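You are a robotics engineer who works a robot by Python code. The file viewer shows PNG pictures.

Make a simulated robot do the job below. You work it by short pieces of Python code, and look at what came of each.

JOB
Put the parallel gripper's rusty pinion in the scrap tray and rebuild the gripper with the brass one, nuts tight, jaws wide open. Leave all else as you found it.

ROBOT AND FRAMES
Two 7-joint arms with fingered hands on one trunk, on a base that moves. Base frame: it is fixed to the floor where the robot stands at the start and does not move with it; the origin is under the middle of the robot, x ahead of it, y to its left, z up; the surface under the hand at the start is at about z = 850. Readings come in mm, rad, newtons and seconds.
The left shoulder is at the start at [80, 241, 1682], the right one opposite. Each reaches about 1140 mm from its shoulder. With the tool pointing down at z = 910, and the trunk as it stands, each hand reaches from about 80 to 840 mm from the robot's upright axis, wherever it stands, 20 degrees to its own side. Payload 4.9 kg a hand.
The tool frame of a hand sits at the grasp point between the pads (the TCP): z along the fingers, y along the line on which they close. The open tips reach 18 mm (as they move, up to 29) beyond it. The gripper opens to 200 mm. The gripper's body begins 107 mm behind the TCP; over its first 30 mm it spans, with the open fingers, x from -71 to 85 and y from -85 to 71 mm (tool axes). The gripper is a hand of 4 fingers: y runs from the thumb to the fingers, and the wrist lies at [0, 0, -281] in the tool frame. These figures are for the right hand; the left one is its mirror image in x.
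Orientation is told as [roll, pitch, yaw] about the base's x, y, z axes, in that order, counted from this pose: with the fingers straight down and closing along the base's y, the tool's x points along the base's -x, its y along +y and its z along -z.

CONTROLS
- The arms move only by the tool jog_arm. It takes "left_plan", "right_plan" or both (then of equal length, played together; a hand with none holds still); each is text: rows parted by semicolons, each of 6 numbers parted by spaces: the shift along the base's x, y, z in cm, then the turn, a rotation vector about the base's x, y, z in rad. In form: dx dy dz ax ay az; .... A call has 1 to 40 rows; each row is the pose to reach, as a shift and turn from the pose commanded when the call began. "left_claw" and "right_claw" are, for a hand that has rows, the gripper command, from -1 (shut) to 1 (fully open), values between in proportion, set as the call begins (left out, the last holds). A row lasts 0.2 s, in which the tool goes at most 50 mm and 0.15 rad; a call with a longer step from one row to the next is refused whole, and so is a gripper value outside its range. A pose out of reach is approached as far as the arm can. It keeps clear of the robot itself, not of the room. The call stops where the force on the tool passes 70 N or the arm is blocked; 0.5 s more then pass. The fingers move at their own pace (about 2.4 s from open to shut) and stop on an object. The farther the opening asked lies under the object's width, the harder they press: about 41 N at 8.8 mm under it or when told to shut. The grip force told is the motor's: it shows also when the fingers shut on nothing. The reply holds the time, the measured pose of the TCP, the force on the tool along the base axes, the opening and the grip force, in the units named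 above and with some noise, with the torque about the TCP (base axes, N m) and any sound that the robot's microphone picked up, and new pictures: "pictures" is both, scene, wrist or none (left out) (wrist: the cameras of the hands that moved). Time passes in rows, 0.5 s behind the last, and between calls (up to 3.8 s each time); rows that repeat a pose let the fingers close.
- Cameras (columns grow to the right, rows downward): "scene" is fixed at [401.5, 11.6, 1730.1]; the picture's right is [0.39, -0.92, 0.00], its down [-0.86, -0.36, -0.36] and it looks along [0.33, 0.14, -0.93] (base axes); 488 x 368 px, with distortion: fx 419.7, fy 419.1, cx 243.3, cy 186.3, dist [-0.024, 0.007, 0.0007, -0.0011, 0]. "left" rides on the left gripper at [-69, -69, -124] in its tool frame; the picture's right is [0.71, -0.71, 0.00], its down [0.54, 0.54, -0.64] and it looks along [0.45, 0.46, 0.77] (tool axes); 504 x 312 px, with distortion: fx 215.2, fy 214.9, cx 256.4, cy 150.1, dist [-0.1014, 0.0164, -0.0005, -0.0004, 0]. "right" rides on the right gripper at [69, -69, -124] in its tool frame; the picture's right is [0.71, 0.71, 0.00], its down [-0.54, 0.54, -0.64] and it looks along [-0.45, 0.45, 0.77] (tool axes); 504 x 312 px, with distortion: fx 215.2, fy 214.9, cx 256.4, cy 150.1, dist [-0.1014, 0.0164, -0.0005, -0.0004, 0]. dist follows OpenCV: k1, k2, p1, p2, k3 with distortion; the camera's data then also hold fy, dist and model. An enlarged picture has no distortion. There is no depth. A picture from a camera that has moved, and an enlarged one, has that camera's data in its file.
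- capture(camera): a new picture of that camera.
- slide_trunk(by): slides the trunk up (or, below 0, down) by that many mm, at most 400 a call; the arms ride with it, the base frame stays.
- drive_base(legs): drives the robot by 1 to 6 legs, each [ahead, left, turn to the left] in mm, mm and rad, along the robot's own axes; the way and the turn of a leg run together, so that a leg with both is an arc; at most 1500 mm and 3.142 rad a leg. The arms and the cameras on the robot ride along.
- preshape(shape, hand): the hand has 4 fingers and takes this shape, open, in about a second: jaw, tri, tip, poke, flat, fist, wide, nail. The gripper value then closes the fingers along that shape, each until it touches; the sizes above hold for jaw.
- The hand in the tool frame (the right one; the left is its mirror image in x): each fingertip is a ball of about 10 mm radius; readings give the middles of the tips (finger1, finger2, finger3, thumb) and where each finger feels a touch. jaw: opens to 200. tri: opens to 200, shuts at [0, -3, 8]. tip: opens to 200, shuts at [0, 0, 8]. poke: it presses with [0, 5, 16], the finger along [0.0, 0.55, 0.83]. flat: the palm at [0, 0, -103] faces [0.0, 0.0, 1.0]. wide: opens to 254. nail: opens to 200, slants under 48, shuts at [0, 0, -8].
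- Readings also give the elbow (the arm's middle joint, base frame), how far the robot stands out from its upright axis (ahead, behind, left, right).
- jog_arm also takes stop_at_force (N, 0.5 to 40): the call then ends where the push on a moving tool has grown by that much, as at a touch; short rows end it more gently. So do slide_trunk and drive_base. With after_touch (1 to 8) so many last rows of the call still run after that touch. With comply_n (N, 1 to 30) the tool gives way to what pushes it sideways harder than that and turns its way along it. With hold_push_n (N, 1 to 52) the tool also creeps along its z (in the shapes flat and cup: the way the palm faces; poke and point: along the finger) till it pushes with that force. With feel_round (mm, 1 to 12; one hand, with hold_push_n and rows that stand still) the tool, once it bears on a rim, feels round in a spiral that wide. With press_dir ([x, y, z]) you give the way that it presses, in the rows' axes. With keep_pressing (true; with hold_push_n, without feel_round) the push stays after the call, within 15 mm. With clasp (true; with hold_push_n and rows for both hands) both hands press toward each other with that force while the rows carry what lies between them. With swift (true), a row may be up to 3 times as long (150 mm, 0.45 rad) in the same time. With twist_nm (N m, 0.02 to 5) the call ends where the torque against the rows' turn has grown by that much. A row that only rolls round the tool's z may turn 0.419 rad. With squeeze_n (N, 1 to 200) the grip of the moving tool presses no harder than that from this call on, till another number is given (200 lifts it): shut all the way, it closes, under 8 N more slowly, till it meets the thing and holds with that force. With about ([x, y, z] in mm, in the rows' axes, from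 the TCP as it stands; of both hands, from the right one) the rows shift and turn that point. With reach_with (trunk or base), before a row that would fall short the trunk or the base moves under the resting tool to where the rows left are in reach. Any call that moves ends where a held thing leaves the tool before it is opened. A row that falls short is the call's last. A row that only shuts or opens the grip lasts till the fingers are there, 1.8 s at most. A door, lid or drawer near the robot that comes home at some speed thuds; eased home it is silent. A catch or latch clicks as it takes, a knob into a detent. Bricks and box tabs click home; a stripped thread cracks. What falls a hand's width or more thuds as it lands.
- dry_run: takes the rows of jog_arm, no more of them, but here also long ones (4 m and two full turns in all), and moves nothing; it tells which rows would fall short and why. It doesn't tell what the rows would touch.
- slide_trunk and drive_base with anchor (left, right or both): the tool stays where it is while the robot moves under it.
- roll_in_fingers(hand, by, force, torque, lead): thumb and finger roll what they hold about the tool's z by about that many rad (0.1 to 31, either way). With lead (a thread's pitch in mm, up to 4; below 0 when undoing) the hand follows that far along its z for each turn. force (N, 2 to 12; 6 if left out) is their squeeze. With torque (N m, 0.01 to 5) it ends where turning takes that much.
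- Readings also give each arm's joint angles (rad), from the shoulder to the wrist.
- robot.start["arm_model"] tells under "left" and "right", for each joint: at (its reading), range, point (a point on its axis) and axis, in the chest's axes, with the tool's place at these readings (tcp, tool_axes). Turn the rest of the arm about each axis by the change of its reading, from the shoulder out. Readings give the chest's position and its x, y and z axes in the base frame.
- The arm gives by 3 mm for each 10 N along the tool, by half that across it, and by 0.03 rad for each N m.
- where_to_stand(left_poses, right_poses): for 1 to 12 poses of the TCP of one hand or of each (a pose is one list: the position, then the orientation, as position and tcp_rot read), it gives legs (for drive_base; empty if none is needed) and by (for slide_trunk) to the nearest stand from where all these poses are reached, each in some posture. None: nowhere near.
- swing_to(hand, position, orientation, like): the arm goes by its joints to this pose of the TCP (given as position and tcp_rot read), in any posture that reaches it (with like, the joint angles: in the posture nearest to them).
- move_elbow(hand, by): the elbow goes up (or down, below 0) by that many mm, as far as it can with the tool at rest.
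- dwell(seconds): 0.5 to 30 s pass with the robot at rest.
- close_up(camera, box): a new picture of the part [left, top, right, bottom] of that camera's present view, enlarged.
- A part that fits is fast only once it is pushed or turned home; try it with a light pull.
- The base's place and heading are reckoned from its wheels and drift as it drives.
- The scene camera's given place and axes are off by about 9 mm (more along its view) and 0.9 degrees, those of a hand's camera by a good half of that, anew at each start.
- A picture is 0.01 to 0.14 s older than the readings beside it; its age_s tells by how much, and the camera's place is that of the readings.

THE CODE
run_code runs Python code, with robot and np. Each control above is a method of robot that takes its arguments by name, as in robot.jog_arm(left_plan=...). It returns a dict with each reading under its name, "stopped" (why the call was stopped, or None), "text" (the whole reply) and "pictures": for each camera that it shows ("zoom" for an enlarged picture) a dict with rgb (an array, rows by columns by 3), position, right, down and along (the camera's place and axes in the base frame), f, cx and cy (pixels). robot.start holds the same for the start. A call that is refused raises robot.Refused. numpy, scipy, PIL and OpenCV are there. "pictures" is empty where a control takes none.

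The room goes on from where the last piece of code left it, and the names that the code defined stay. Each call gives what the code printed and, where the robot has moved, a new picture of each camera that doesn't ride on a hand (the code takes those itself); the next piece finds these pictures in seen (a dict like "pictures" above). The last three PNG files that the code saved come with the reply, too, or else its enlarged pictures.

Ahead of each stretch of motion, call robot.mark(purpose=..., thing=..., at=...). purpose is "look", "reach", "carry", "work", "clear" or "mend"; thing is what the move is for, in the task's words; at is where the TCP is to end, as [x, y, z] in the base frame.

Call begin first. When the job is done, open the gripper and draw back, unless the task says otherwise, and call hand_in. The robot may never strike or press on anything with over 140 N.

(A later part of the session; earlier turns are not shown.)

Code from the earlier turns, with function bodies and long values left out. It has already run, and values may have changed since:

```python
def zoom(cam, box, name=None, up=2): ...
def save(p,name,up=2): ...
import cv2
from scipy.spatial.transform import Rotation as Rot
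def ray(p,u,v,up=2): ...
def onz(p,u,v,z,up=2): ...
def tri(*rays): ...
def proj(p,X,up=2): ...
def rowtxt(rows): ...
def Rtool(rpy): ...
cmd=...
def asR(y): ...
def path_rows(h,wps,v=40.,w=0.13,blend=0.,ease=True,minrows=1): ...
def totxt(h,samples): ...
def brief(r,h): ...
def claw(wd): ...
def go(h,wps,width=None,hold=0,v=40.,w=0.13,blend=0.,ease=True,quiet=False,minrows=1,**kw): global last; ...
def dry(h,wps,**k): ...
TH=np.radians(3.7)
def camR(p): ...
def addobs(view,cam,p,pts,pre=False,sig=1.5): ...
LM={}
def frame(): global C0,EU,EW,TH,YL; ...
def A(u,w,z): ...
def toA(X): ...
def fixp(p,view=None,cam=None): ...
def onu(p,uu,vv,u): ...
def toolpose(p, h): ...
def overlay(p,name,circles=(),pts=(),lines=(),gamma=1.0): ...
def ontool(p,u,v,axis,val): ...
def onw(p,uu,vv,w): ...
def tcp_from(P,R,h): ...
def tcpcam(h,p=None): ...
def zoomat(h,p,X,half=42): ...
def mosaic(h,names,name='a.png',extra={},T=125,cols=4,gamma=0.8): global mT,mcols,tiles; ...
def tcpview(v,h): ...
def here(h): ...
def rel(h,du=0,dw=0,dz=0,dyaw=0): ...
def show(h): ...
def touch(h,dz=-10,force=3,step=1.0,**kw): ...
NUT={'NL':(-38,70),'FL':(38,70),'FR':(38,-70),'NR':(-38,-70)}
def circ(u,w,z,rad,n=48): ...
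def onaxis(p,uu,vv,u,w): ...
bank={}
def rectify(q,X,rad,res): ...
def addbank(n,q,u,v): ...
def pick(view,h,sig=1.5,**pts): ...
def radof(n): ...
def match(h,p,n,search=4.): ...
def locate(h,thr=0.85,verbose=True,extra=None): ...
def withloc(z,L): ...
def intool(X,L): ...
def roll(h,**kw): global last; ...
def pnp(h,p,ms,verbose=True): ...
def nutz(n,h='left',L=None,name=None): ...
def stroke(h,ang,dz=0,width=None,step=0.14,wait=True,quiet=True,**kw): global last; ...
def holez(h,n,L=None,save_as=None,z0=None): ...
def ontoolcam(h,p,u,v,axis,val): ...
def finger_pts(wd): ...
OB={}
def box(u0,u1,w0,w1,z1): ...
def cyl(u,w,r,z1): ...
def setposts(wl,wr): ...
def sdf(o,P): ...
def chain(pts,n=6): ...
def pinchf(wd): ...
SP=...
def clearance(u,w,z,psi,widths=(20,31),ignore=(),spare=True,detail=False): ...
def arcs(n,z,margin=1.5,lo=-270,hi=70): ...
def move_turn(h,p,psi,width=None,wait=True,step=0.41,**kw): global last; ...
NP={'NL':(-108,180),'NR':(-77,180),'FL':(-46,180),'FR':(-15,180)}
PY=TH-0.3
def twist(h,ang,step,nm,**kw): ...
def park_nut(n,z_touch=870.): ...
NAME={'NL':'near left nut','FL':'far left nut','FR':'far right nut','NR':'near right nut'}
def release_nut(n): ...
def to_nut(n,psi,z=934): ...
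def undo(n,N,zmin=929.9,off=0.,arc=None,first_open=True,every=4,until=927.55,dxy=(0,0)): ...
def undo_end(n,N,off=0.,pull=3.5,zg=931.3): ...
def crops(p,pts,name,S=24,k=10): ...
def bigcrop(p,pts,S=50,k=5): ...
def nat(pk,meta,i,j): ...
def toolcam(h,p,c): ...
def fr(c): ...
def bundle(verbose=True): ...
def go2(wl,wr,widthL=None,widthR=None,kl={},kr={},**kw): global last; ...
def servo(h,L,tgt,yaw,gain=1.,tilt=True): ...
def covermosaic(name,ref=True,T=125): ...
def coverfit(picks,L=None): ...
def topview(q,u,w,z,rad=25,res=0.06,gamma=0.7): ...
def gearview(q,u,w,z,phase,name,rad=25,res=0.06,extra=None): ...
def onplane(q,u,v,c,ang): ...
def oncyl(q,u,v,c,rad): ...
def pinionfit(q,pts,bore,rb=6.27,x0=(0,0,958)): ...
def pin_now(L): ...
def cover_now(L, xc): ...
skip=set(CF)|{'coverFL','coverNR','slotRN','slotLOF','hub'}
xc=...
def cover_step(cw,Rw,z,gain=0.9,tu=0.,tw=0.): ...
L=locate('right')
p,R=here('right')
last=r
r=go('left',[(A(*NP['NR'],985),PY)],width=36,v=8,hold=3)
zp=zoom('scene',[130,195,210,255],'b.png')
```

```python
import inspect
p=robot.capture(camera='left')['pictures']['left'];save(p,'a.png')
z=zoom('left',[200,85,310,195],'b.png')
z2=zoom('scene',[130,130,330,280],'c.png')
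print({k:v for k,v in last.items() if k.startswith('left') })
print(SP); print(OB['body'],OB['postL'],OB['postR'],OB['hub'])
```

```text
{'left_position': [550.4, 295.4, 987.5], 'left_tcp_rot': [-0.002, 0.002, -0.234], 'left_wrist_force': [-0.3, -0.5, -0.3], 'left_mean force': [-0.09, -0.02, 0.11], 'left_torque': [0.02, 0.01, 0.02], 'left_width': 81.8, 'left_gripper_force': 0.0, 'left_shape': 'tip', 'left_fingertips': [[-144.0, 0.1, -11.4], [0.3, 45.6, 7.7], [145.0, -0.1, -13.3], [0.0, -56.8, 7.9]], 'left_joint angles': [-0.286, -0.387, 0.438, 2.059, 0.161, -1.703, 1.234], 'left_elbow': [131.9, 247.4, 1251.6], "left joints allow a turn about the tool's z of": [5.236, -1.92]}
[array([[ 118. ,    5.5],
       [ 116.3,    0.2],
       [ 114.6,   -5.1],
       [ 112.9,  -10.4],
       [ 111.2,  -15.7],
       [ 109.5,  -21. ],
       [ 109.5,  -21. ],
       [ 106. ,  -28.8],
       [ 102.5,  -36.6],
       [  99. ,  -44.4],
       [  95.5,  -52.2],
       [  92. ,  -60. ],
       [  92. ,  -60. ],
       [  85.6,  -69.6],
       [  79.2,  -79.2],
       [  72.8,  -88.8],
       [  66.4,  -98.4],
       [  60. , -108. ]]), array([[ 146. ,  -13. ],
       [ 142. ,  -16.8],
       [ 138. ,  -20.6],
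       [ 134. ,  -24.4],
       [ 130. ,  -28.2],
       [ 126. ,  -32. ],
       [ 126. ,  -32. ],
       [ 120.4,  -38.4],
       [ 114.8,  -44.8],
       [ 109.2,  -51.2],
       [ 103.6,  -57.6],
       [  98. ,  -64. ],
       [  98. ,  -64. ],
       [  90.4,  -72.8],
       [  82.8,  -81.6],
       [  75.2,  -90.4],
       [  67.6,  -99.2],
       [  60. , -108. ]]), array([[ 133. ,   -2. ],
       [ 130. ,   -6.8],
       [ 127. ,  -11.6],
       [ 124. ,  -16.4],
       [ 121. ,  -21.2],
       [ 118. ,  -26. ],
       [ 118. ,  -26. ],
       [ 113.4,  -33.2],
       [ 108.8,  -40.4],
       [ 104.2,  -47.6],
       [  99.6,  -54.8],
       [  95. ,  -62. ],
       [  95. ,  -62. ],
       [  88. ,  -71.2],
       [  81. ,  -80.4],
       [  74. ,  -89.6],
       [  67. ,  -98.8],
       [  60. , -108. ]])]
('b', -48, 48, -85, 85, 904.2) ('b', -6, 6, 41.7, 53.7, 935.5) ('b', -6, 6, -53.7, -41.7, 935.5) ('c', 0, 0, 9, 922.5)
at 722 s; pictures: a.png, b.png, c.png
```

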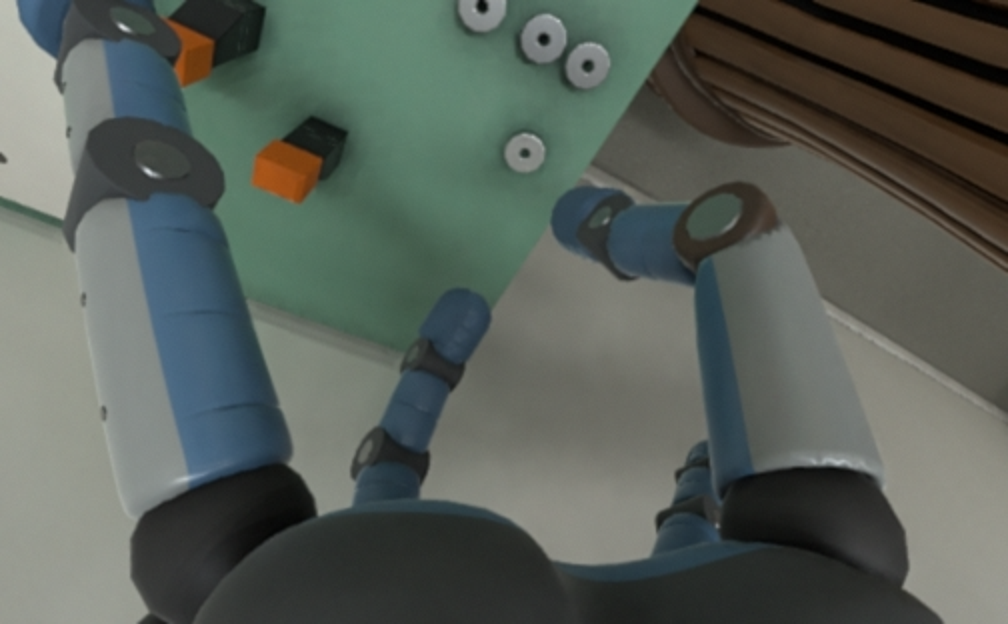

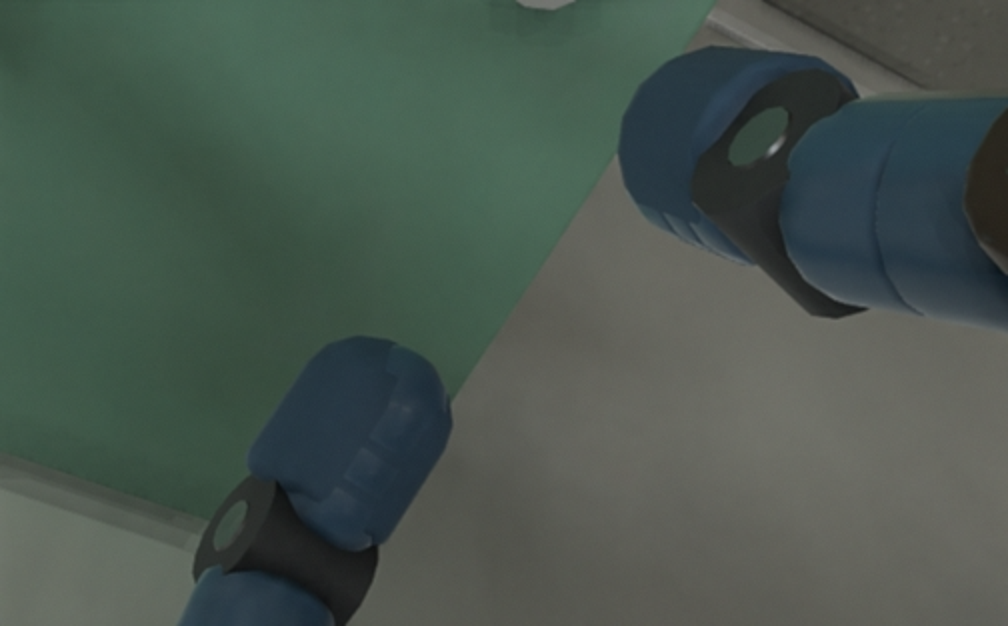

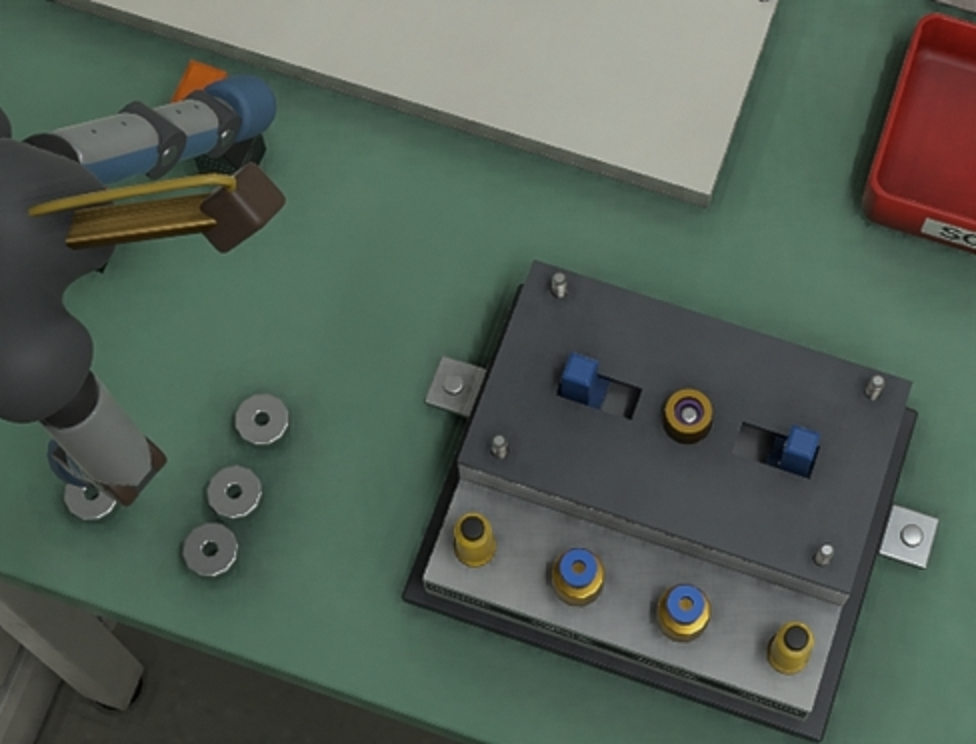

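```python
OB['body']=('b',-48,48,-85,85,910.1)
OB['postL']=box(-6,6,48.2-6,48.2+6,935.5);OB['postR']=box(-6,6,-47.8-6,-47.8+6,935.5)
print(OB)
def arcs2(n,z,margin=1.5,lo=-270,hi=70,widths=(20,31)):
    ps=np.arange(lo,hi+1,2);ok=np.array([clearance(*NUT[n],z,np.radians(p),widths=widths,ignore=('nut'+n,'stud'+n,'body'))>margin for p in ps]);out=[];s=None
    for p,o in zip(np.r_[ps,hi+2],np.r_[ok,False]):
        if o and s is None: s=p
        if not o and s is not None: out.append((int(s),int(p-2)));s=None
    return out
OBs=dict(OB)
for n in NUT:
    print(n,'no nuts',arcs2(n,930.),arcs2(n,933.), arcs2(n,942))
for n in NUT: OB['nut'+n]=cyl(*NUT[n],12,924.2)
for n in NUT:
    print(n,'all nuts',arcs2(n,930.),arcs2(n,933.))
OB.clear();OB.update(OBs)
```

```text
{'postL': ('b', -6, 6, 42.2, 54.2, 935.5), 'postR': ('b', -6, 6, -53.8, -41.8, 935.5), 'hub': ('c', 0, 0, 9, 922.5), 'yelL': ('c', -73.8, 68.8, 5.3, 917), 'yelbL': ('c', -73.8, 68.8, 8, 912.5), 'blueL': ('c', -74, 23, 7.5, 910.5), 'yelR': ('c', -73.8, -68.8, 5.3, 917), 'yelbR': ('c', -73.8, -68.8, 8, 912.5), 'blueR': ('c', -74, -23, 7.5, 910.5), 'J1': ('b', -3, 23, 274, 303, 928), 'J2': ('b', 57, 83, 232, 261, 928), 'brass': ('c', 179.7, 57.9, 9.5, 898), 'board': ('b', 120, 238, 25, 425, 866), 'tray': ('b', 138, 245, -170, -30, 888), 'body': ('b', -48, 48, -85, 85, 910.1), 'step': ('b', -94, -48, -85, 85, 886), 'studNL': ('c', -38, 70, 3, 925.2), 'pNL': ('c', -108, 180, 12, 865), 'studFL': ('c', 38, 70, 3, 925.2), 'pFL': ('c', -77, 180, 12, 865), 'studFR': ('c', 38, -70, 3, 925.2), 'pFR': ('c', -46, 180, 12, 865), 'studNR': ('c', -38, -70, 3, 925.2), 'pNR': ('c', -100, 245, 12, 865)}
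NL no nuts [(-238, -152), (-58, 28)] [(-240, -150), (-60, 30)] [(-270, -262), (-240, -146), (-92, -82), (-60, 34)]
FL no nuts [(-208, -188), (-170, -162), (-152, -120), (-98, -96), (-28, -8), (10, 18), (28, 60)] [(-210, -188), (-172, -120), (-98, -96), (-30, -8), (8, 60)] [(-270, -268), (-214, -120), (-98, -88), (-34, 60)]
FR no nuts [(-264, -262), (-240, -208), (-198, -190), (-172, -152), (-84, -82), (-60, -28), (-18, -10), (8, 28)] [(-264, -262), (-240, -188), (-172, -150), (-84, -82), (-60, -8), (8, 30)] [(-270, -262), (-240, -146), (-94, -82), (-60, 34)]
NR no nuts [(-208, -122), (-28, 58)] [(-210, -120), (-30, 60)] [(-270, -266), (-214, -120), (-98, -86), (-34, 60)]
NL all nuts [(-238, -152), (-58, 28)] [(-240, -150), (-60, 30)]
FL all nuts [(-208, -188), (-170, -162), (-152, -120), (-28, -8), (10, 18), (28, 60)] [(-210, -188), (-172, -120), (-30, -8), (8, 60)]
FR all nuts [(-240, -208), (-198, -190), (-172, -152), (-60, -28), (-18, -10), (8, 28)] [(-240, -188), (-172, -150), (-60, -8), (8, 30)]
NR all nuts [(-208, -122), (-28, 58)] [(-210, -120), (-30, 60)]
at 722 s; pictures: none, as the robot has not moved
```

```python
for n in NUT: OB['nut'+n]=cyl(*NUT[n],12,924.2)
for n in NUT:
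    for z in (930.,932.):
        print(n,z,[(p,round(float(c),1),k) for p in (range(-64,66,6)) for c,k in [clearance(*NUT[n],z,np.radians(p),ignore=('nut'+n,'stud'+n,'body'),detail=True)] if c<4])
OB.clear();OB.update(OBs)
print(last['left_joint angles'], robot.start['arm_model']['left'])
```

```text
NL 930.0 [(-64, -3.1, 'postR'), (-58, 2.0, 'yelL'), (26, 4.0, 'postL'), (32, 0.1, 'postL'), (38, -3.5, 'postL'), (44, -6.6, 'postL'), (50, -9.3, 'postL'), (56, -11.5, 'postL'), (62, -12.9, 'postL')]
NL 932.0 [(-64, -3.1, 'postR'), (-58, 3.1, 'yelL'), (32, 0.4, 'postL'), (38, -3.2, 'postL'), (44, -6.1, 'postL'), (50, -8.6, 'postL'), (56, -10.9, 'postL'), (62, -12.2, 'postL')]
FL 930.0 [(-64, -12.9, 'postL'), (-58, -11.9, 'postL'), (-52, -10.1, 'postL'), (-46, -7.6, 'postL'), (-40, -4.7, 'postL'), (-34, -1.1, 'postL'), (-28, 2.7, 'postL'), (-4, -3.2, 'yelL'), (2, -5.1, 'yelL'), (8, 0.4, 'yelL'), (20, 1.3, 'blueL'), (26, 1.3, 'blueL'), (62, 1.0, 'postR')]
FL 932.0 [(-64, -12.2, 'postL'), (-58, -11.5, 'postL'), (-52, -9.4, 'postL'), (-46, -6.9, 'postL'), (-40, -4.3, 'postL'), (-34, -0.8, 'postL'), (-28, 2.8, 'postL'), (-4, -1.6, 'yelL'), (2, -3.1, 'yelL'), (8, 1.6, 'yelL'), (20, 3.3, 'blueL'), (26, 3.3, 'blueL'), (62, 1.0, 'postR')]
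FR 930.0 [(-64, -2.8, 'postL'), (-28, 1.9, 'blueR'), (-22, 1.3, 'blueR'), (-16, 3.0, 'blueR'), (-10, 3.6, 'yelR'), (-4, -4.3, 'yelR'), (2, -4.7, 'yelR'), (8, 2.3, 'yelR'), (26, 3.8, 'postR'), (32, -0.0, 'postR'), (38, -3.6, 'postR'), (44, -6.6, 'postR'), (50, -9.3, 'postR'), (56, -11.5, 'postR'), (62, -12.9, 'postR')]
FR 932.0 [(-64, -2.8, 'postL'), (-28, 3.8, 'blueR'), (-22, 3.3, 'blueR'), (-4, -2.4, 'yelR'), (2, -2.8, 'yelR'), (8, 3.4, 'yelR'), (26, 4.0, 'postR'), (32, 0.3, 'postR'), (38, -3.2, 'postR'), (44, -6.1, 'postR'), (50, -8.6, 'postR'), (56, -10.9, 'postR'), (62, -12.2, 'postR')]
NR 930.0 [(-64, -12.5, 'postR'), (-58, -11.9, 'postR'), (-52, -10.1, 'postR'), (-46, -7.6, 'postR'), (-40, -4.7, 'postR'), (-34, -1.2, 'postR'), (-28, 2.5, 'postR'), (56, 2.9, 'yelR'), (62, 0.4, 'yelR')]
NR 932.0 [(-64, -12.2, 'postR'), (-58, -11.5, 'postR'), (-52, -9.4, 'postR'), (-46, -6.9, 'postR'), (-40, -4.3, 'postR'), (-34, -0.9, 'postR'), (-28, 2.7, 'postR'), (56, 3.9, 'yelR'), (62, 1.2, 'postL')]
[-0.286, -0.387, 0.438, 2.059, 0.161, -1.703, 1.234] {'at': [0.17488, 0.07103, 0.02758, 1.94308, -0.00157, -2.01114, 1.36781], 'range': [[-1.8675, 1.8675], [-1.15192, 2.16421], [-2.56563, 2.56563], [0.03491, 2.56563], [-2.86234, 2.86234], [-2.00713, 2.00713], [-3.00197, 3.00197]], 'point': [[72.8, 242.0, 110.6], [73.3, 241.9, 0.3], [83.2, 243.5, -133.5], [146.8, 255.5, -442.5], [281.0, 283.1, -422.8], [528.8, 334.4, -301.4], [529.3, 334.3, -371.4]], 'axis': [[-0.004, 0.0006, 1.0], [0.1741, -0.9847, 0.0013], [-0.0739, -0.0118, 0.9972], [0.201, -0.9796, 0.0033], [-0.883, -0.1827, -0.4324], [0.2017, -0.9794, 0.0019], [-0.0069, 0.0005, 1.0]], 'slides': [False, False, False, False, False, False, False], 'tcp': [530.8, 334.2, -582.1], 'tool_axes': [[-1.0, -0.0001, -0.0069], [-0.0001, 1.0, -0.0005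], [0.0069, -0.0005, -1.0]]}
at 722 s; pictures: none, as the robot has not moved
```

```python
zz=zoom('left',[225,0,325,100],'a.png')
g=cv2.cvtColor(zz['rgb'],cv2.COLOR_RGB2GRAY)
def darkblobs(z,thr=0.6,amin=30,amax=3000):
    g=cv2.cvtColor(z['rgb'],cv2.COLOR_RGB2GRAY).astype(float)
    rgb=z['rgb'].astype(float);sat=rgb.max(2)-rgb.min(2)
    bright=((g>0.62*np.percentile(g,99))&(sat<22)).astype(np.uint8)
    cs,hi=cv2.findContours(bright,cv2.RETR_CCOMP,cv2.CHAIN_APPROX_NONE);out=[]
    for c,h_ in zip(cs,hi[0]):
        if h_[3]>=0 and amin<cv2.contourArea(c)<amax:
            M=cv2.moments(cv2.convexHull(c));out.append((M['m10']/M['m00'],M['m01']/M['m00'],M['m00']))
    return out
bl=darkblobs(zz);print(bl)
q=fixp(zz,cam='left')
for u,v,a in bl:
    o,d=ray(q,u,v,up=1);X=o+d*(865-o[2])/d[2];print(toA(X))
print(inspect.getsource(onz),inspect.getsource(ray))
for n,uv in dict(FR=(654,244),FL=(584,427),NL=(524,571),NR=(225,431)).items():
    o,d=ray(fixp(zp,'S'),*uv);X=o+d*(865-o[2])/d[2];print(n,toA(X))
show('left')
```

```text
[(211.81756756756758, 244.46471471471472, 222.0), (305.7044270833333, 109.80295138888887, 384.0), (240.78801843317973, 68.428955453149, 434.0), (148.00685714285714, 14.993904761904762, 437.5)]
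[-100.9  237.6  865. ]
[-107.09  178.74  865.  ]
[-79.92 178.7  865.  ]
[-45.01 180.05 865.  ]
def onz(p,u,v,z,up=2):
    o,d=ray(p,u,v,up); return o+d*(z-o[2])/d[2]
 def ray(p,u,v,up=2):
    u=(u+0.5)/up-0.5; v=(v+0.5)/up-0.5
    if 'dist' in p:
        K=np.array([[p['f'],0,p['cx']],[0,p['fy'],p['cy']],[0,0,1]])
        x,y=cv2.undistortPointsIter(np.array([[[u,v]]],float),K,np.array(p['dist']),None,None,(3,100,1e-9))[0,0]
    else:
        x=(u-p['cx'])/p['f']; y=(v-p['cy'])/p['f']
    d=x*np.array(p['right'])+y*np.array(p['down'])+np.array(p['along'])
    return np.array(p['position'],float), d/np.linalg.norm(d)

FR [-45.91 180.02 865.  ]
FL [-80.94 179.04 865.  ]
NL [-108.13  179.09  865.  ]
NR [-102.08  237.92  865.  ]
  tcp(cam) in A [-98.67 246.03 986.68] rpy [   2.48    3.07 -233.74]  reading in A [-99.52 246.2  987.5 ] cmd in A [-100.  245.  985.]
at 722 s; pictures: a.png
```

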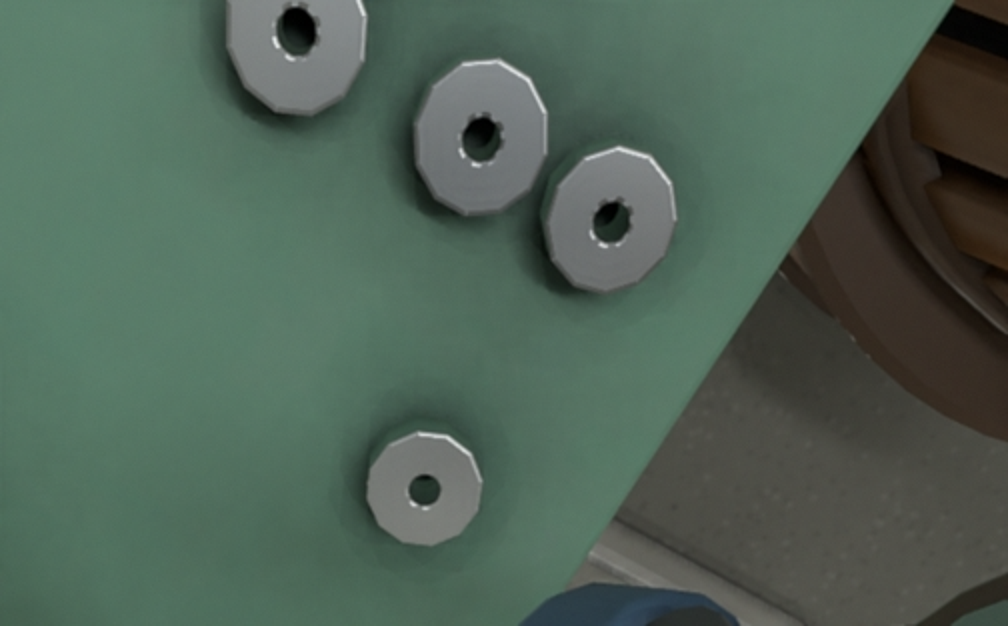

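```python
NP2={'NR':(-101.3,237.7),'FR':(-45.5,180.0),'FL':(-80.4,178.9),'NL':(-107.6,178.9)}
robot.mark(purpose='reach', thing=NAME['NR'], at=list(A(*NP2['NR'],870)))
r=go('left',[(A(-101.9,236.9,940),PY),(A(-101.9,236.9,884),PY)],v=25,blend=20)
show('left')
def nut_in_tool(h='left',box=[214,85,298,157],ztop=865.,name='a.png',P=None):
    z=zoom(h,box,name);q=fixp(z,cam=h);T,RT=tcpcam(h);out=[]
    for u,v,a in darkblobs(z,amin=200,amax=6000):
        o,d=ray(q,u,v,up=1);X=o+d*(ztop-o[2])/d[2];out.append((np.round((u*2,v*2)),toA(X),toA(X)-toA(T)))
    return out
print(nut_in_tool())
```

```text
t=723.7 stopped=None cmd=[548.63 285.97 884.  ] position=[548.8, 286.2, 885.0] tcp_rot=[-0.002, -0.004, -0.232] wrist_force=[0.7, -0.8, 0.4] torque=[0.01, -0.01, 0.01] width=35.3 gripper_force=0.1 fingertips=[[-145.8, -0.1, -13.5], [0.7, 27.1, 8.0], [144.1, -0.4, -11.2], [0.1, -27.6, 7.6]]
   left joints allow a turn about the tool's z of: [5.411, -1.92]
  tcp(cam) in A [-100.6   237.4   883.51] rpy [  -1.73   -2.43 -236.09]  reading in A [-101.72  237.12  885.  ] cmd in A [-101.9  236.9  884. ]
[(array([524., 394.]), array([-100.91,  236.71,  865.  ]), array([ -0.31,  -0.68, -18.51]))]
at 724 s; pictures: scene, a.png
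```

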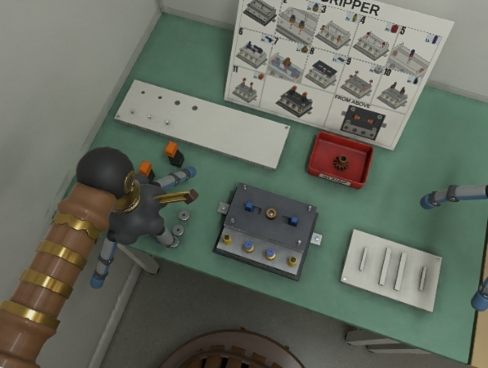

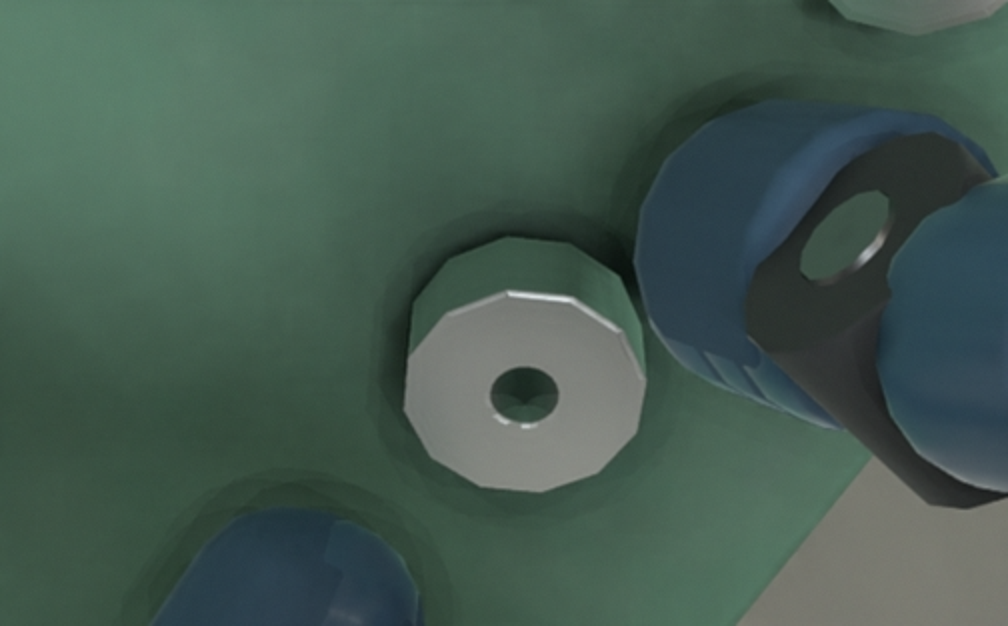

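```python
p=cmd['left']['p']+(-0.2)*EU+(-0.5)*EW;p[2]=870.0
r=go('left',[(p,PY)],v=6,quiet=True)
show('left');print(r['left_wrist_force'],nut_in_tool(box=[214,105,298,157]))
r=go('left',[here('left')],width=0,squeeze_n=15)
print(nut_in_tool(box=[214,105,298,157],name='b.png'))
```

```text
tcp(cam) in A [-101.54  236.91  870.04] rpy [  -1.11   -4.07 -234.69]  reading in A [-102.94  236.9   871.9 ] cmd in A [-102.1  236.4  870. ]
[-0.4, -0.5, 0.5] [(array([520., 416.]), array([-101.03,  236.37,  865.  ]), array([ 0.5 , -0.54, -5.04]))]
t=726.5 stopped=None cmd=[548.47 285.45 870.  ] position=[547.7, 285.9, 871.9] tcp_rot=[-0.002, -0.006, -0.232] wrist_force=[0.0, 0.7, 0.4] torque=[-0.02, -0.01, -0.02] width=18.7 gripper_force=14.8 fingertips=[[-134.0, -0.4, -4.1], [-1.2, 17.5, 8.3], [130.2, -0.4, -0.9], [0.2, -19.2, 7.6]]
   left_mean force: [0.1, 0.1, 0.1]
   left_touch: [-, [0.3, 10.7, 7.4], -, [0.6, -11.8, 7.4]]
   left joints allow a turn about the tool's z of: [5.411, -1.92]
[(array([534., 415.]), array([-101.75,  235.9 ,  865.  ]), array([-0.26, -1.01, -5.12]))]
at 727 s; pictures: scene, a.png, b.png
```

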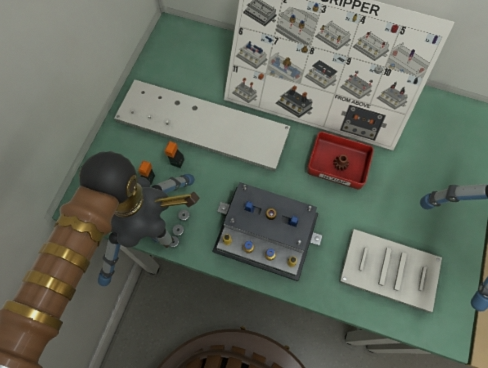

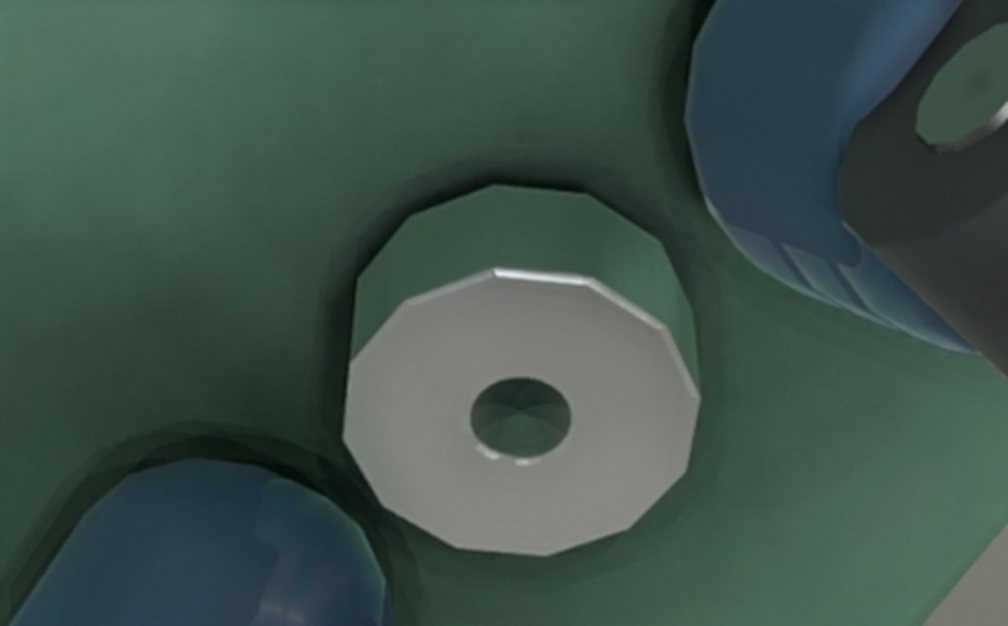

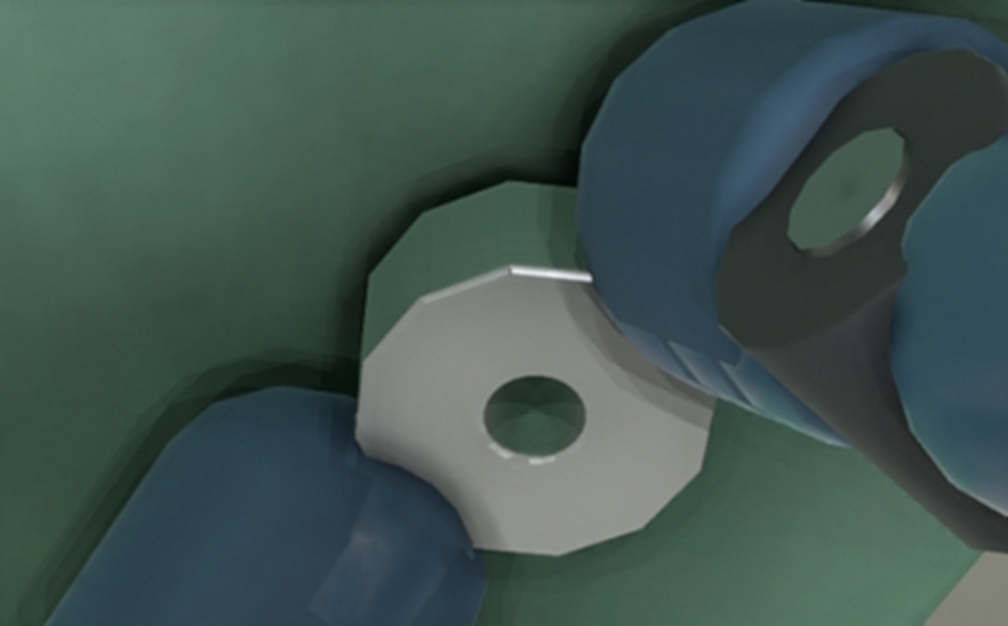

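```python
def hole_px(h='left',name='a.png'):
    z=zoom(h,[214,105,298,157],name);g=cv2.cvtColor(z['rgb'],cv2.COLOR_RGB2GRAY).astype(float)
    u0,v0=265,210;w=g[v0-45:v0+46,u0-45:u0+46];m=(w<np.median(w)*0.72).astype(np.uint8)
    cs,_=cv2.findContours(m,cv2.RETR_EXTERNAL,cv2.CHAIN_APPROX_NONE);best=None
    for c in cs:
        hull=cv2.convexHull(c);x,y,ww,hh=cv2.boundingRect(hull)
        if 35<ww<65 and 25<hh<55:
            M=cv2.moments(hull);best=(M['m10']/M['m00']+u0-45,M['m01']/M['m00']+v0-45)
    return z,best
def nut_tool(z,uv,depth,h='left'):
    q=fixp(z,cam=h);T,RT=tcpcam(h,z);o,d=ray(q,*uv,up=1);M=RT.as_matrix()
    o=M.T@(o-T);d=M.T@d
    return o+d*(-depth-o[2])/d[2]   # in the upright hand frame (yaw frame), z up
z,uv=hole_px();NT=nut_tool(z,uv,5.1);print(uv,NT)
def carry_nut(n,psi,z=949.5):
    robot.mark(purpose='carry', thing=NAME[n], at=list(A(*NUT[n],934)))
    Y=TH+np.radians(psi);p,R=here('left');off=Rot.from_euler('z',Y).apply(NT)*[1,1,0]
    wp=[(np.r_[p[:2],972],R),(A(*NUT[n],972)-off,Y),(A(*NUT[n],z)-off,Y)]
    return go('left',wp,blend=20,v=32)
r=carry_nut('NR',38)
skip=set(skip)|{'brass','nutFL','nutFR','nutNL','nutNR'}|{k for k in LM if k[0] in 'pj'}
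L=locate('left')
z,uv=hole_px();print(uv, uv and nut_tool(z,uv,5.1))
p=robot.capture(camera='left')['pictures']['left'];save(p,'b.png')
```

```text
(267.09507042253523, 207.3857234314981) [ 0.02 -1.06 -5.1 ]
t=730.1 stopped=None cmd=[631.73 -15.33 949.5 ] position=[632.3, -15.2, 948.9] tcp_rot=[-0.001, -0.001, 0.725] wrist_force=[0.7, -0.6, -0.2] torque=[-0.03, -0.01, 0.0] width=18.9 gripper_force=14.3 fingertips=[[-116.1, 0.3, 5.6], [-1.2, 17.5, 8.3], [124.5, 0.1, 2.9], [0.2, -19.2, 7.6]]
   left_touch: [-, [-1.6, 10.6, 8.2], -, [-0.3, -11.7, 7.2]]
   left joints allow a turn about the tool's z of: [5.76, -0.175]
  loc [-37.71 -68.15 949.66] rpy [  0.95   0.57 725.98] cmd [-38.66 -69.18 949.5 ] {'blueL': 0.1}
None None
at 730 s; pictures: scene, a.png, b.png
```

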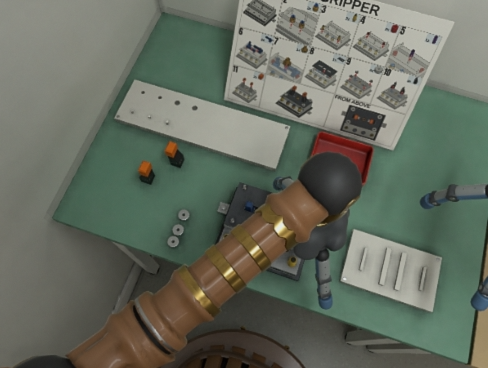

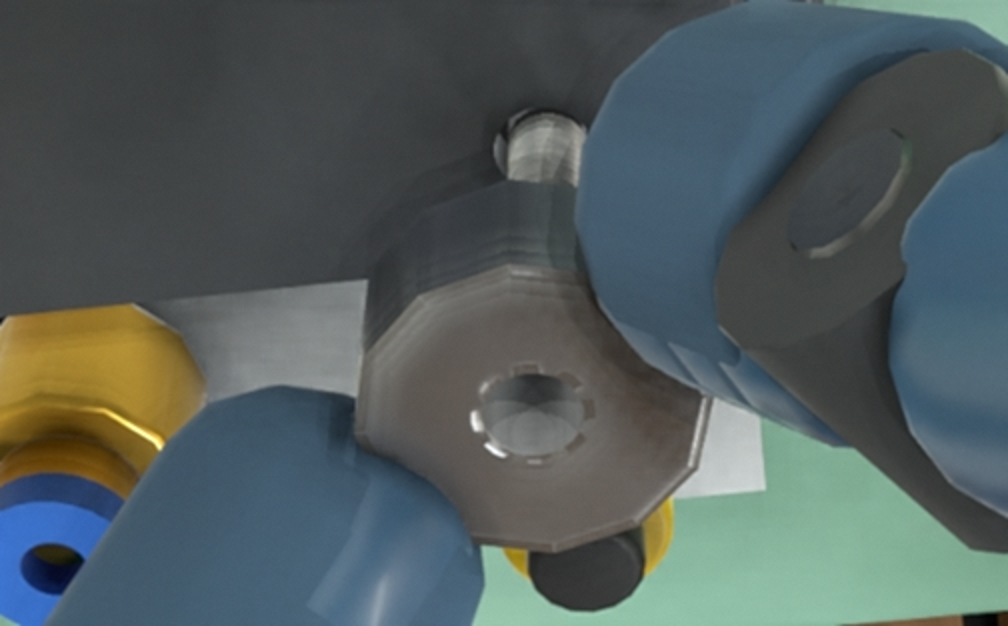

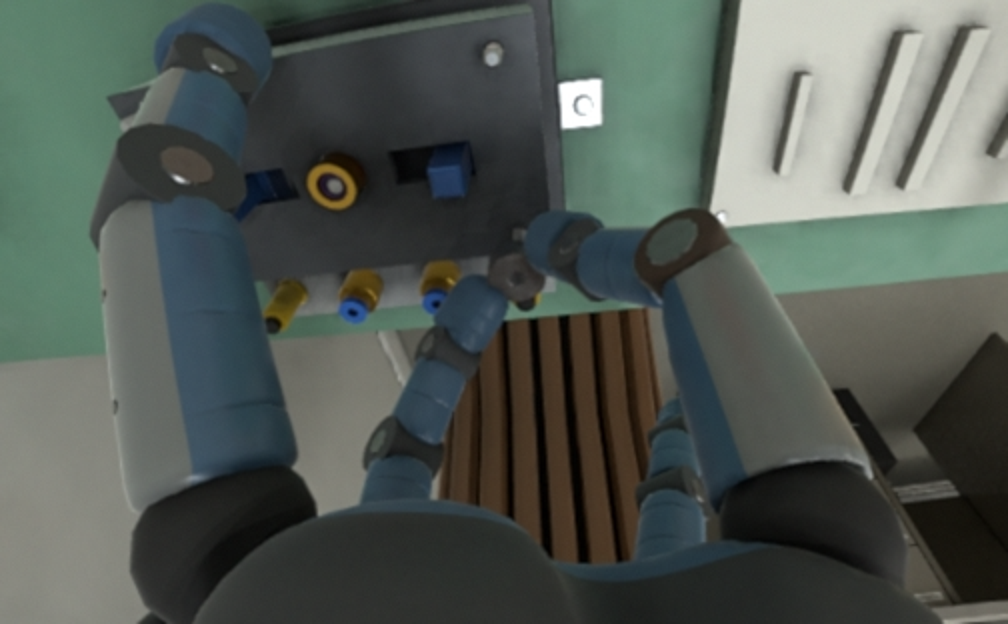

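```python
p=robot.capture(camera='left')['pictures']['left']
for n in bank:
    b=match('left',p,n)
    if b: print(n,round(float(b[0]),2),toA(LM[n]),end=' | ')
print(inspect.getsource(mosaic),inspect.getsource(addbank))
LM['sFR']=A(38,-70,925.1);LM['sFL']=A(38,70,925.1);LM['sNR']=A(-38,-70,925.1);LM['sNL']=A(-38,70,925.1)
mosaic('left',['blueL','blueR','yelL','bscrewR','sFR','coverFR'],'a.png')
```

```text
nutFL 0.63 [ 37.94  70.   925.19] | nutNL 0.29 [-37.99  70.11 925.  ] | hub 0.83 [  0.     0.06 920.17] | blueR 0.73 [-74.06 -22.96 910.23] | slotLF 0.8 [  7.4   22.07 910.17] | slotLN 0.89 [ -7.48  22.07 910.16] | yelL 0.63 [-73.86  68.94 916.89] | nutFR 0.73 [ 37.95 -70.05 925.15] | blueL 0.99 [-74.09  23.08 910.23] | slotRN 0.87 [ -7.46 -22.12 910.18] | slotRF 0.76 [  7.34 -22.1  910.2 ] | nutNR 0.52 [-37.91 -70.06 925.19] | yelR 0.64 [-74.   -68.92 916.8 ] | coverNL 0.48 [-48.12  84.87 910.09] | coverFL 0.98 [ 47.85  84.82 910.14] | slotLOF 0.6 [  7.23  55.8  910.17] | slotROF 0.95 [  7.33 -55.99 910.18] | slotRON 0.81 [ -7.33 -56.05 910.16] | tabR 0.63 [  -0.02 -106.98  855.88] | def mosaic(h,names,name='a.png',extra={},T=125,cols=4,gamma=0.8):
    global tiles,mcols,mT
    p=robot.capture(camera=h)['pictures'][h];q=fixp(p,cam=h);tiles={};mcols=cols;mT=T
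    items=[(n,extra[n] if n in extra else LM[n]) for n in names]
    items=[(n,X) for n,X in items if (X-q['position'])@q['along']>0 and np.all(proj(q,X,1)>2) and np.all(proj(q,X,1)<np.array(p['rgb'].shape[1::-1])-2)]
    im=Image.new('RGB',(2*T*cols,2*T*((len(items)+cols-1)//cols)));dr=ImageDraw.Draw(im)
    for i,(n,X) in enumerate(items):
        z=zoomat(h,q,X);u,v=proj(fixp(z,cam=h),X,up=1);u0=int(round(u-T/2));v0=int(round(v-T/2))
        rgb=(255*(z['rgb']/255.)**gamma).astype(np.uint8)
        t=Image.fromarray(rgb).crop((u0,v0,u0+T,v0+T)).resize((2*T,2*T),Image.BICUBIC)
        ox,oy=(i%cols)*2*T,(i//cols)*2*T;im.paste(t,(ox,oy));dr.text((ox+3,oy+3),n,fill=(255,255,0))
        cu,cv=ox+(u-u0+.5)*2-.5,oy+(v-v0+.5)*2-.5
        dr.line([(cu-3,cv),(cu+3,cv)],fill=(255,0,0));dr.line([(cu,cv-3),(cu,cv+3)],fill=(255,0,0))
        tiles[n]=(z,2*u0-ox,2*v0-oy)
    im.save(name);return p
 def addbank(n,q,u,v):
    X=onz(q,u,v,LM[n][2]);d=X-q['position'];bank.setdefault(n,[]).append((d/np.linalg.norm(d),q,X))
at 730 s; pictures: a.png
```

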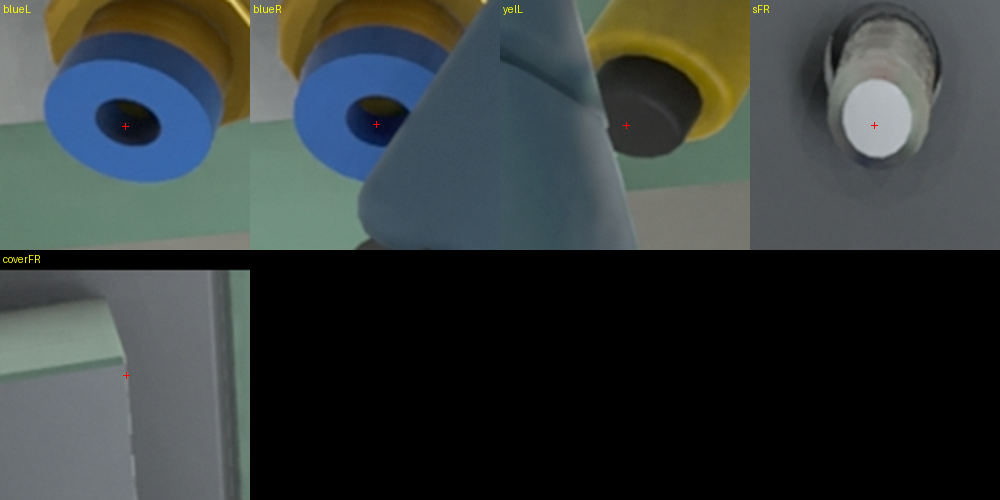

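```python
for k in ['slotRF','slotROF','slotLOF','coverNL','coverNR','slotLN','coverFR','slotRON','slotLON','slotLF','slotRN','coverFL']:
    LM[k]=LM[k]+0.3*EW; skip.discard(k)
L=locate('left',extra=dict(blueR=(378,121),sFR=(877,118),coverFR=(125,363)))
def nut_err(n,L):
    X=L['T']+L['RT'].apply(NT);Xb=L['T']+L['RT'].apply(NT+[0,0,-14])
    return toA(Xb)[:2]-np.array(NUT[n]),toA(Xb)[2]
print(nut_err('NR',L))
z=zoom('left',[214,105,298,157])
q=withloc(z,L)
Xn=L['T']+L['RT'].apply(NT);a=toA(Xn)
overlay(q,'a.png',circles=[(-38,-70,910.1,3),(-38,-70,925.1,3),(a[0],a[1],a[2],3.4),(a[0],a[1],a[2],12.2)])
```

```text
loc [-38.11 -68.16 949.15] rpy [  1.46   0.99 725.82] cmd [-38.66 -69.18 949.5 ] {'slotLN': 3.6, 'blueL': 1.6, 'slotRN': 8.6, 'coverFL': 2.8, 'slotROF': 2.1, 'blueR': 0.2, 'sFR': 1.5, 'coverFR': 0.6}
(array([0.52, 1.03]), np.float64(930.0499014512101))
Traceback (most recent call last):
  File "code118", line 11, in <module>
    overlay(q,'a.png',circles=[(-38,-70,910.1,3),(-38,-70,925.1,3),(a[0],a[1],a[2],3.4),(a[0],a[1],a[2],12.2)])
    ~~~~~~~^^^^^^^^^^^^^^^^^^^^^^^^^^^^^^^^^^^^^^^^^^^^^^^^^^^^^^^^^^^^^^^^^^^^^^^^^^^^^^^^^^^^^^^^^^^^^^^^^^^^
  File "code18", line 33, in overlay
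    for X,rad in circles:
        ^^^^^
ValueError: too many values to unpack (expected 2)
at 730 s; pictures: 4252_zoom.png, 4253_zoom.png, 4254_zoom.png
```

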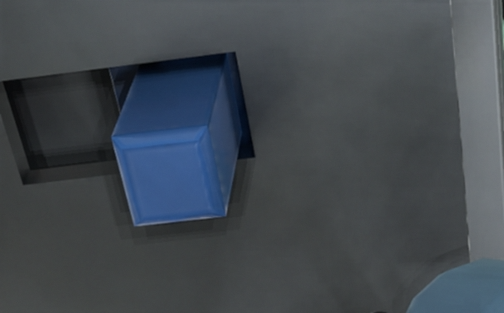

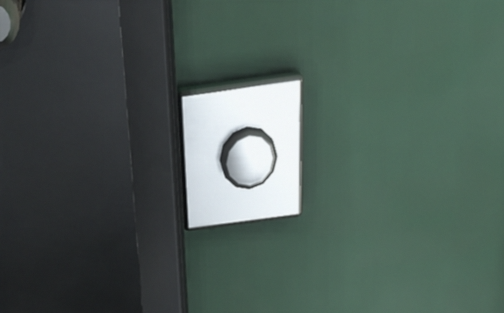

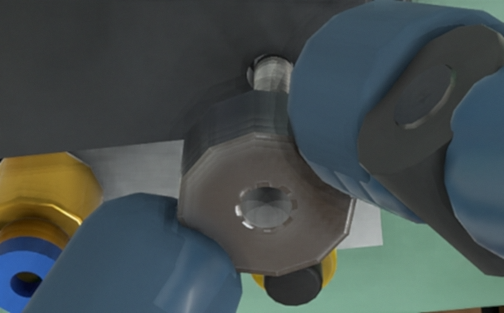

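```python
skip|={k for k in LM if k.startswith('slot')}
L=locate('left')
print(nut_err('NR',L))
z=zoom('left',[214,105,298,157])
q=withloc(z,L)
Xn=L['T']+L['RT'].apply(NT)
overlay(q,'a.png',circles=[(A(-38,-70,910.1),3),(A(-38,-70,925.1),3),(Xn,3.4),(Xn,12.2)])
```

```text
loc [-38.14 -68.19 949.14] rpy [  1.56   0.56 726.51] cmd [-38.66 -69.18 949.5 ] {'blueR': 0.4, 'blueL': 2.0, 'coverFL': 1.5, 'coverFR': 0.5, 'sFR': 1.8}
(array([0.5 , 1.01]), np.float64(930.0379018545441))
at 730 s; pictures: a.png
```

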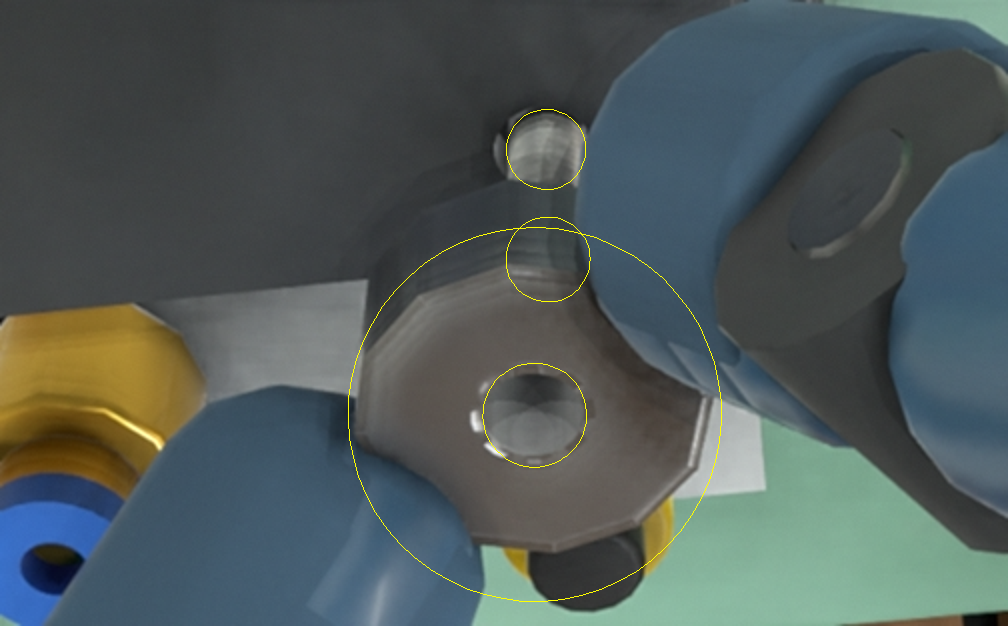

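```python
e,zb=nut_err('NR',L)
r=go('left',[rel('left',-e[0],-e[1],926.6-zb)],v=3,quiet=True)
L=locate('left');print(nut_err('NR',L),r['left_wrist_force'])
z=zoom('left',[214,105,298,157],'a.png')
```

```text
loc [-38.68 -69.21 946.06] rpy [ -1.07   0.34 724.79] cmd [-39.16 -70.19 946.06] {'blueR': 0.5, 'blueL': 1.3, 'coverFL': 2.6, 'coverFR': 0.3, 'sFR': 2.1}
(array([-0.01, -0.05]), np.float64(926.9588233099178)) [0.3, -1.1, -0.7]
at 731 s; pictures: scene, a.png
```

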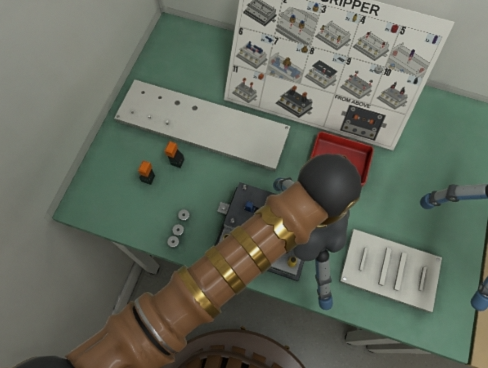

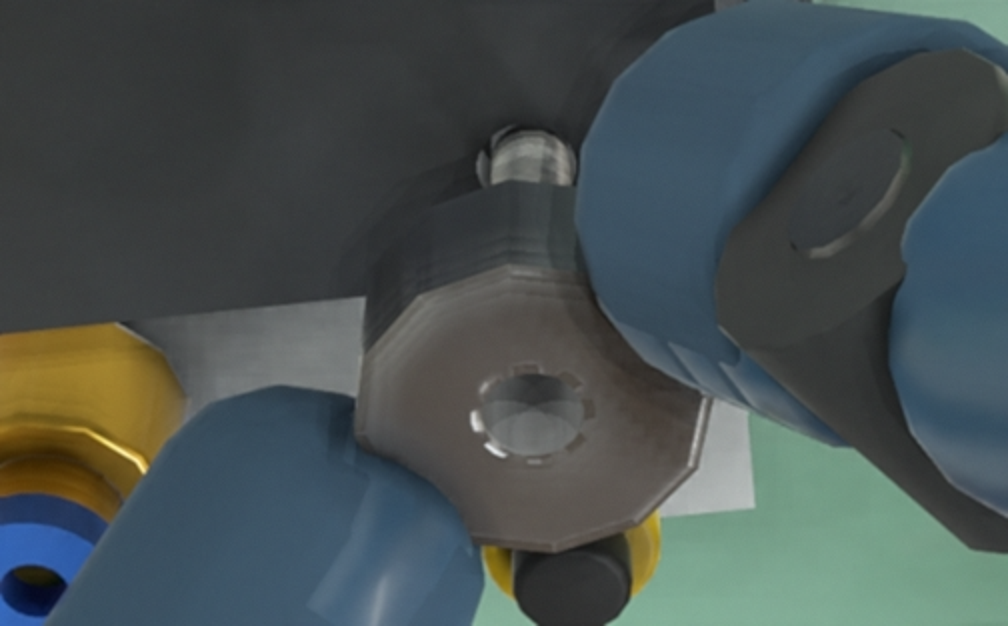

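```python
r=touch('left',dz=-15.5,force=2.5,step=1.3)
L=locate('left');print(nut_err('NR',L),r['left_wrist_force'])
z=zoom('left',[214,105,298,157],'a.png')
```

```text
t=733.5 stopped=stopped in row 11 (left hand): the force on the tool changed by as much as was asked; the commanded pose now lies on the row's line, as far along as the tool got cmd=[631.3  -16.37 930.56] position=[632.2, -16.8, 933.5] tcp_rot=[-0.003, -0.002, 0.725] wrist_force=[2.1, 2.2, -1.7] torque=[0.04, -0.07, -0.03] width=18.3 gripper_force=15.1 fingertips=[[-116.1, 0.3, 5.6], [-1.2, 17.5, 8.3], [124.5, 0.1, 2.9], [0.2, -19.2, 7.6]]
   left_touch: [-, [-1.3, 11.0, 7.8], -, [-0.2, -11.8, 6.9]]
   left joints allow a turn about the tool's z of: [5.76, -0.175]
   stopped in row 11 (left hand): the force on the tool changed by as much as was asked; the commanded pose now lies on the row's line, as far along as the tool got
  loc [-38.67 -69.59 934.18] rpy [ -1.65  -0.81 725.9 ] cmd [-39.16 -70.19 933.93] {'blueR': 0.5, 'blueL': 2.0, 'coverFL': 1.0, 'coverFR': 0.7, 'sFR': 2.2}
(array([ 0.02, -0.43]), np.float64(915.0803035953969)) [2.1, 2.2, -1.7]
at 733 s; pictures: scene, a.png
```

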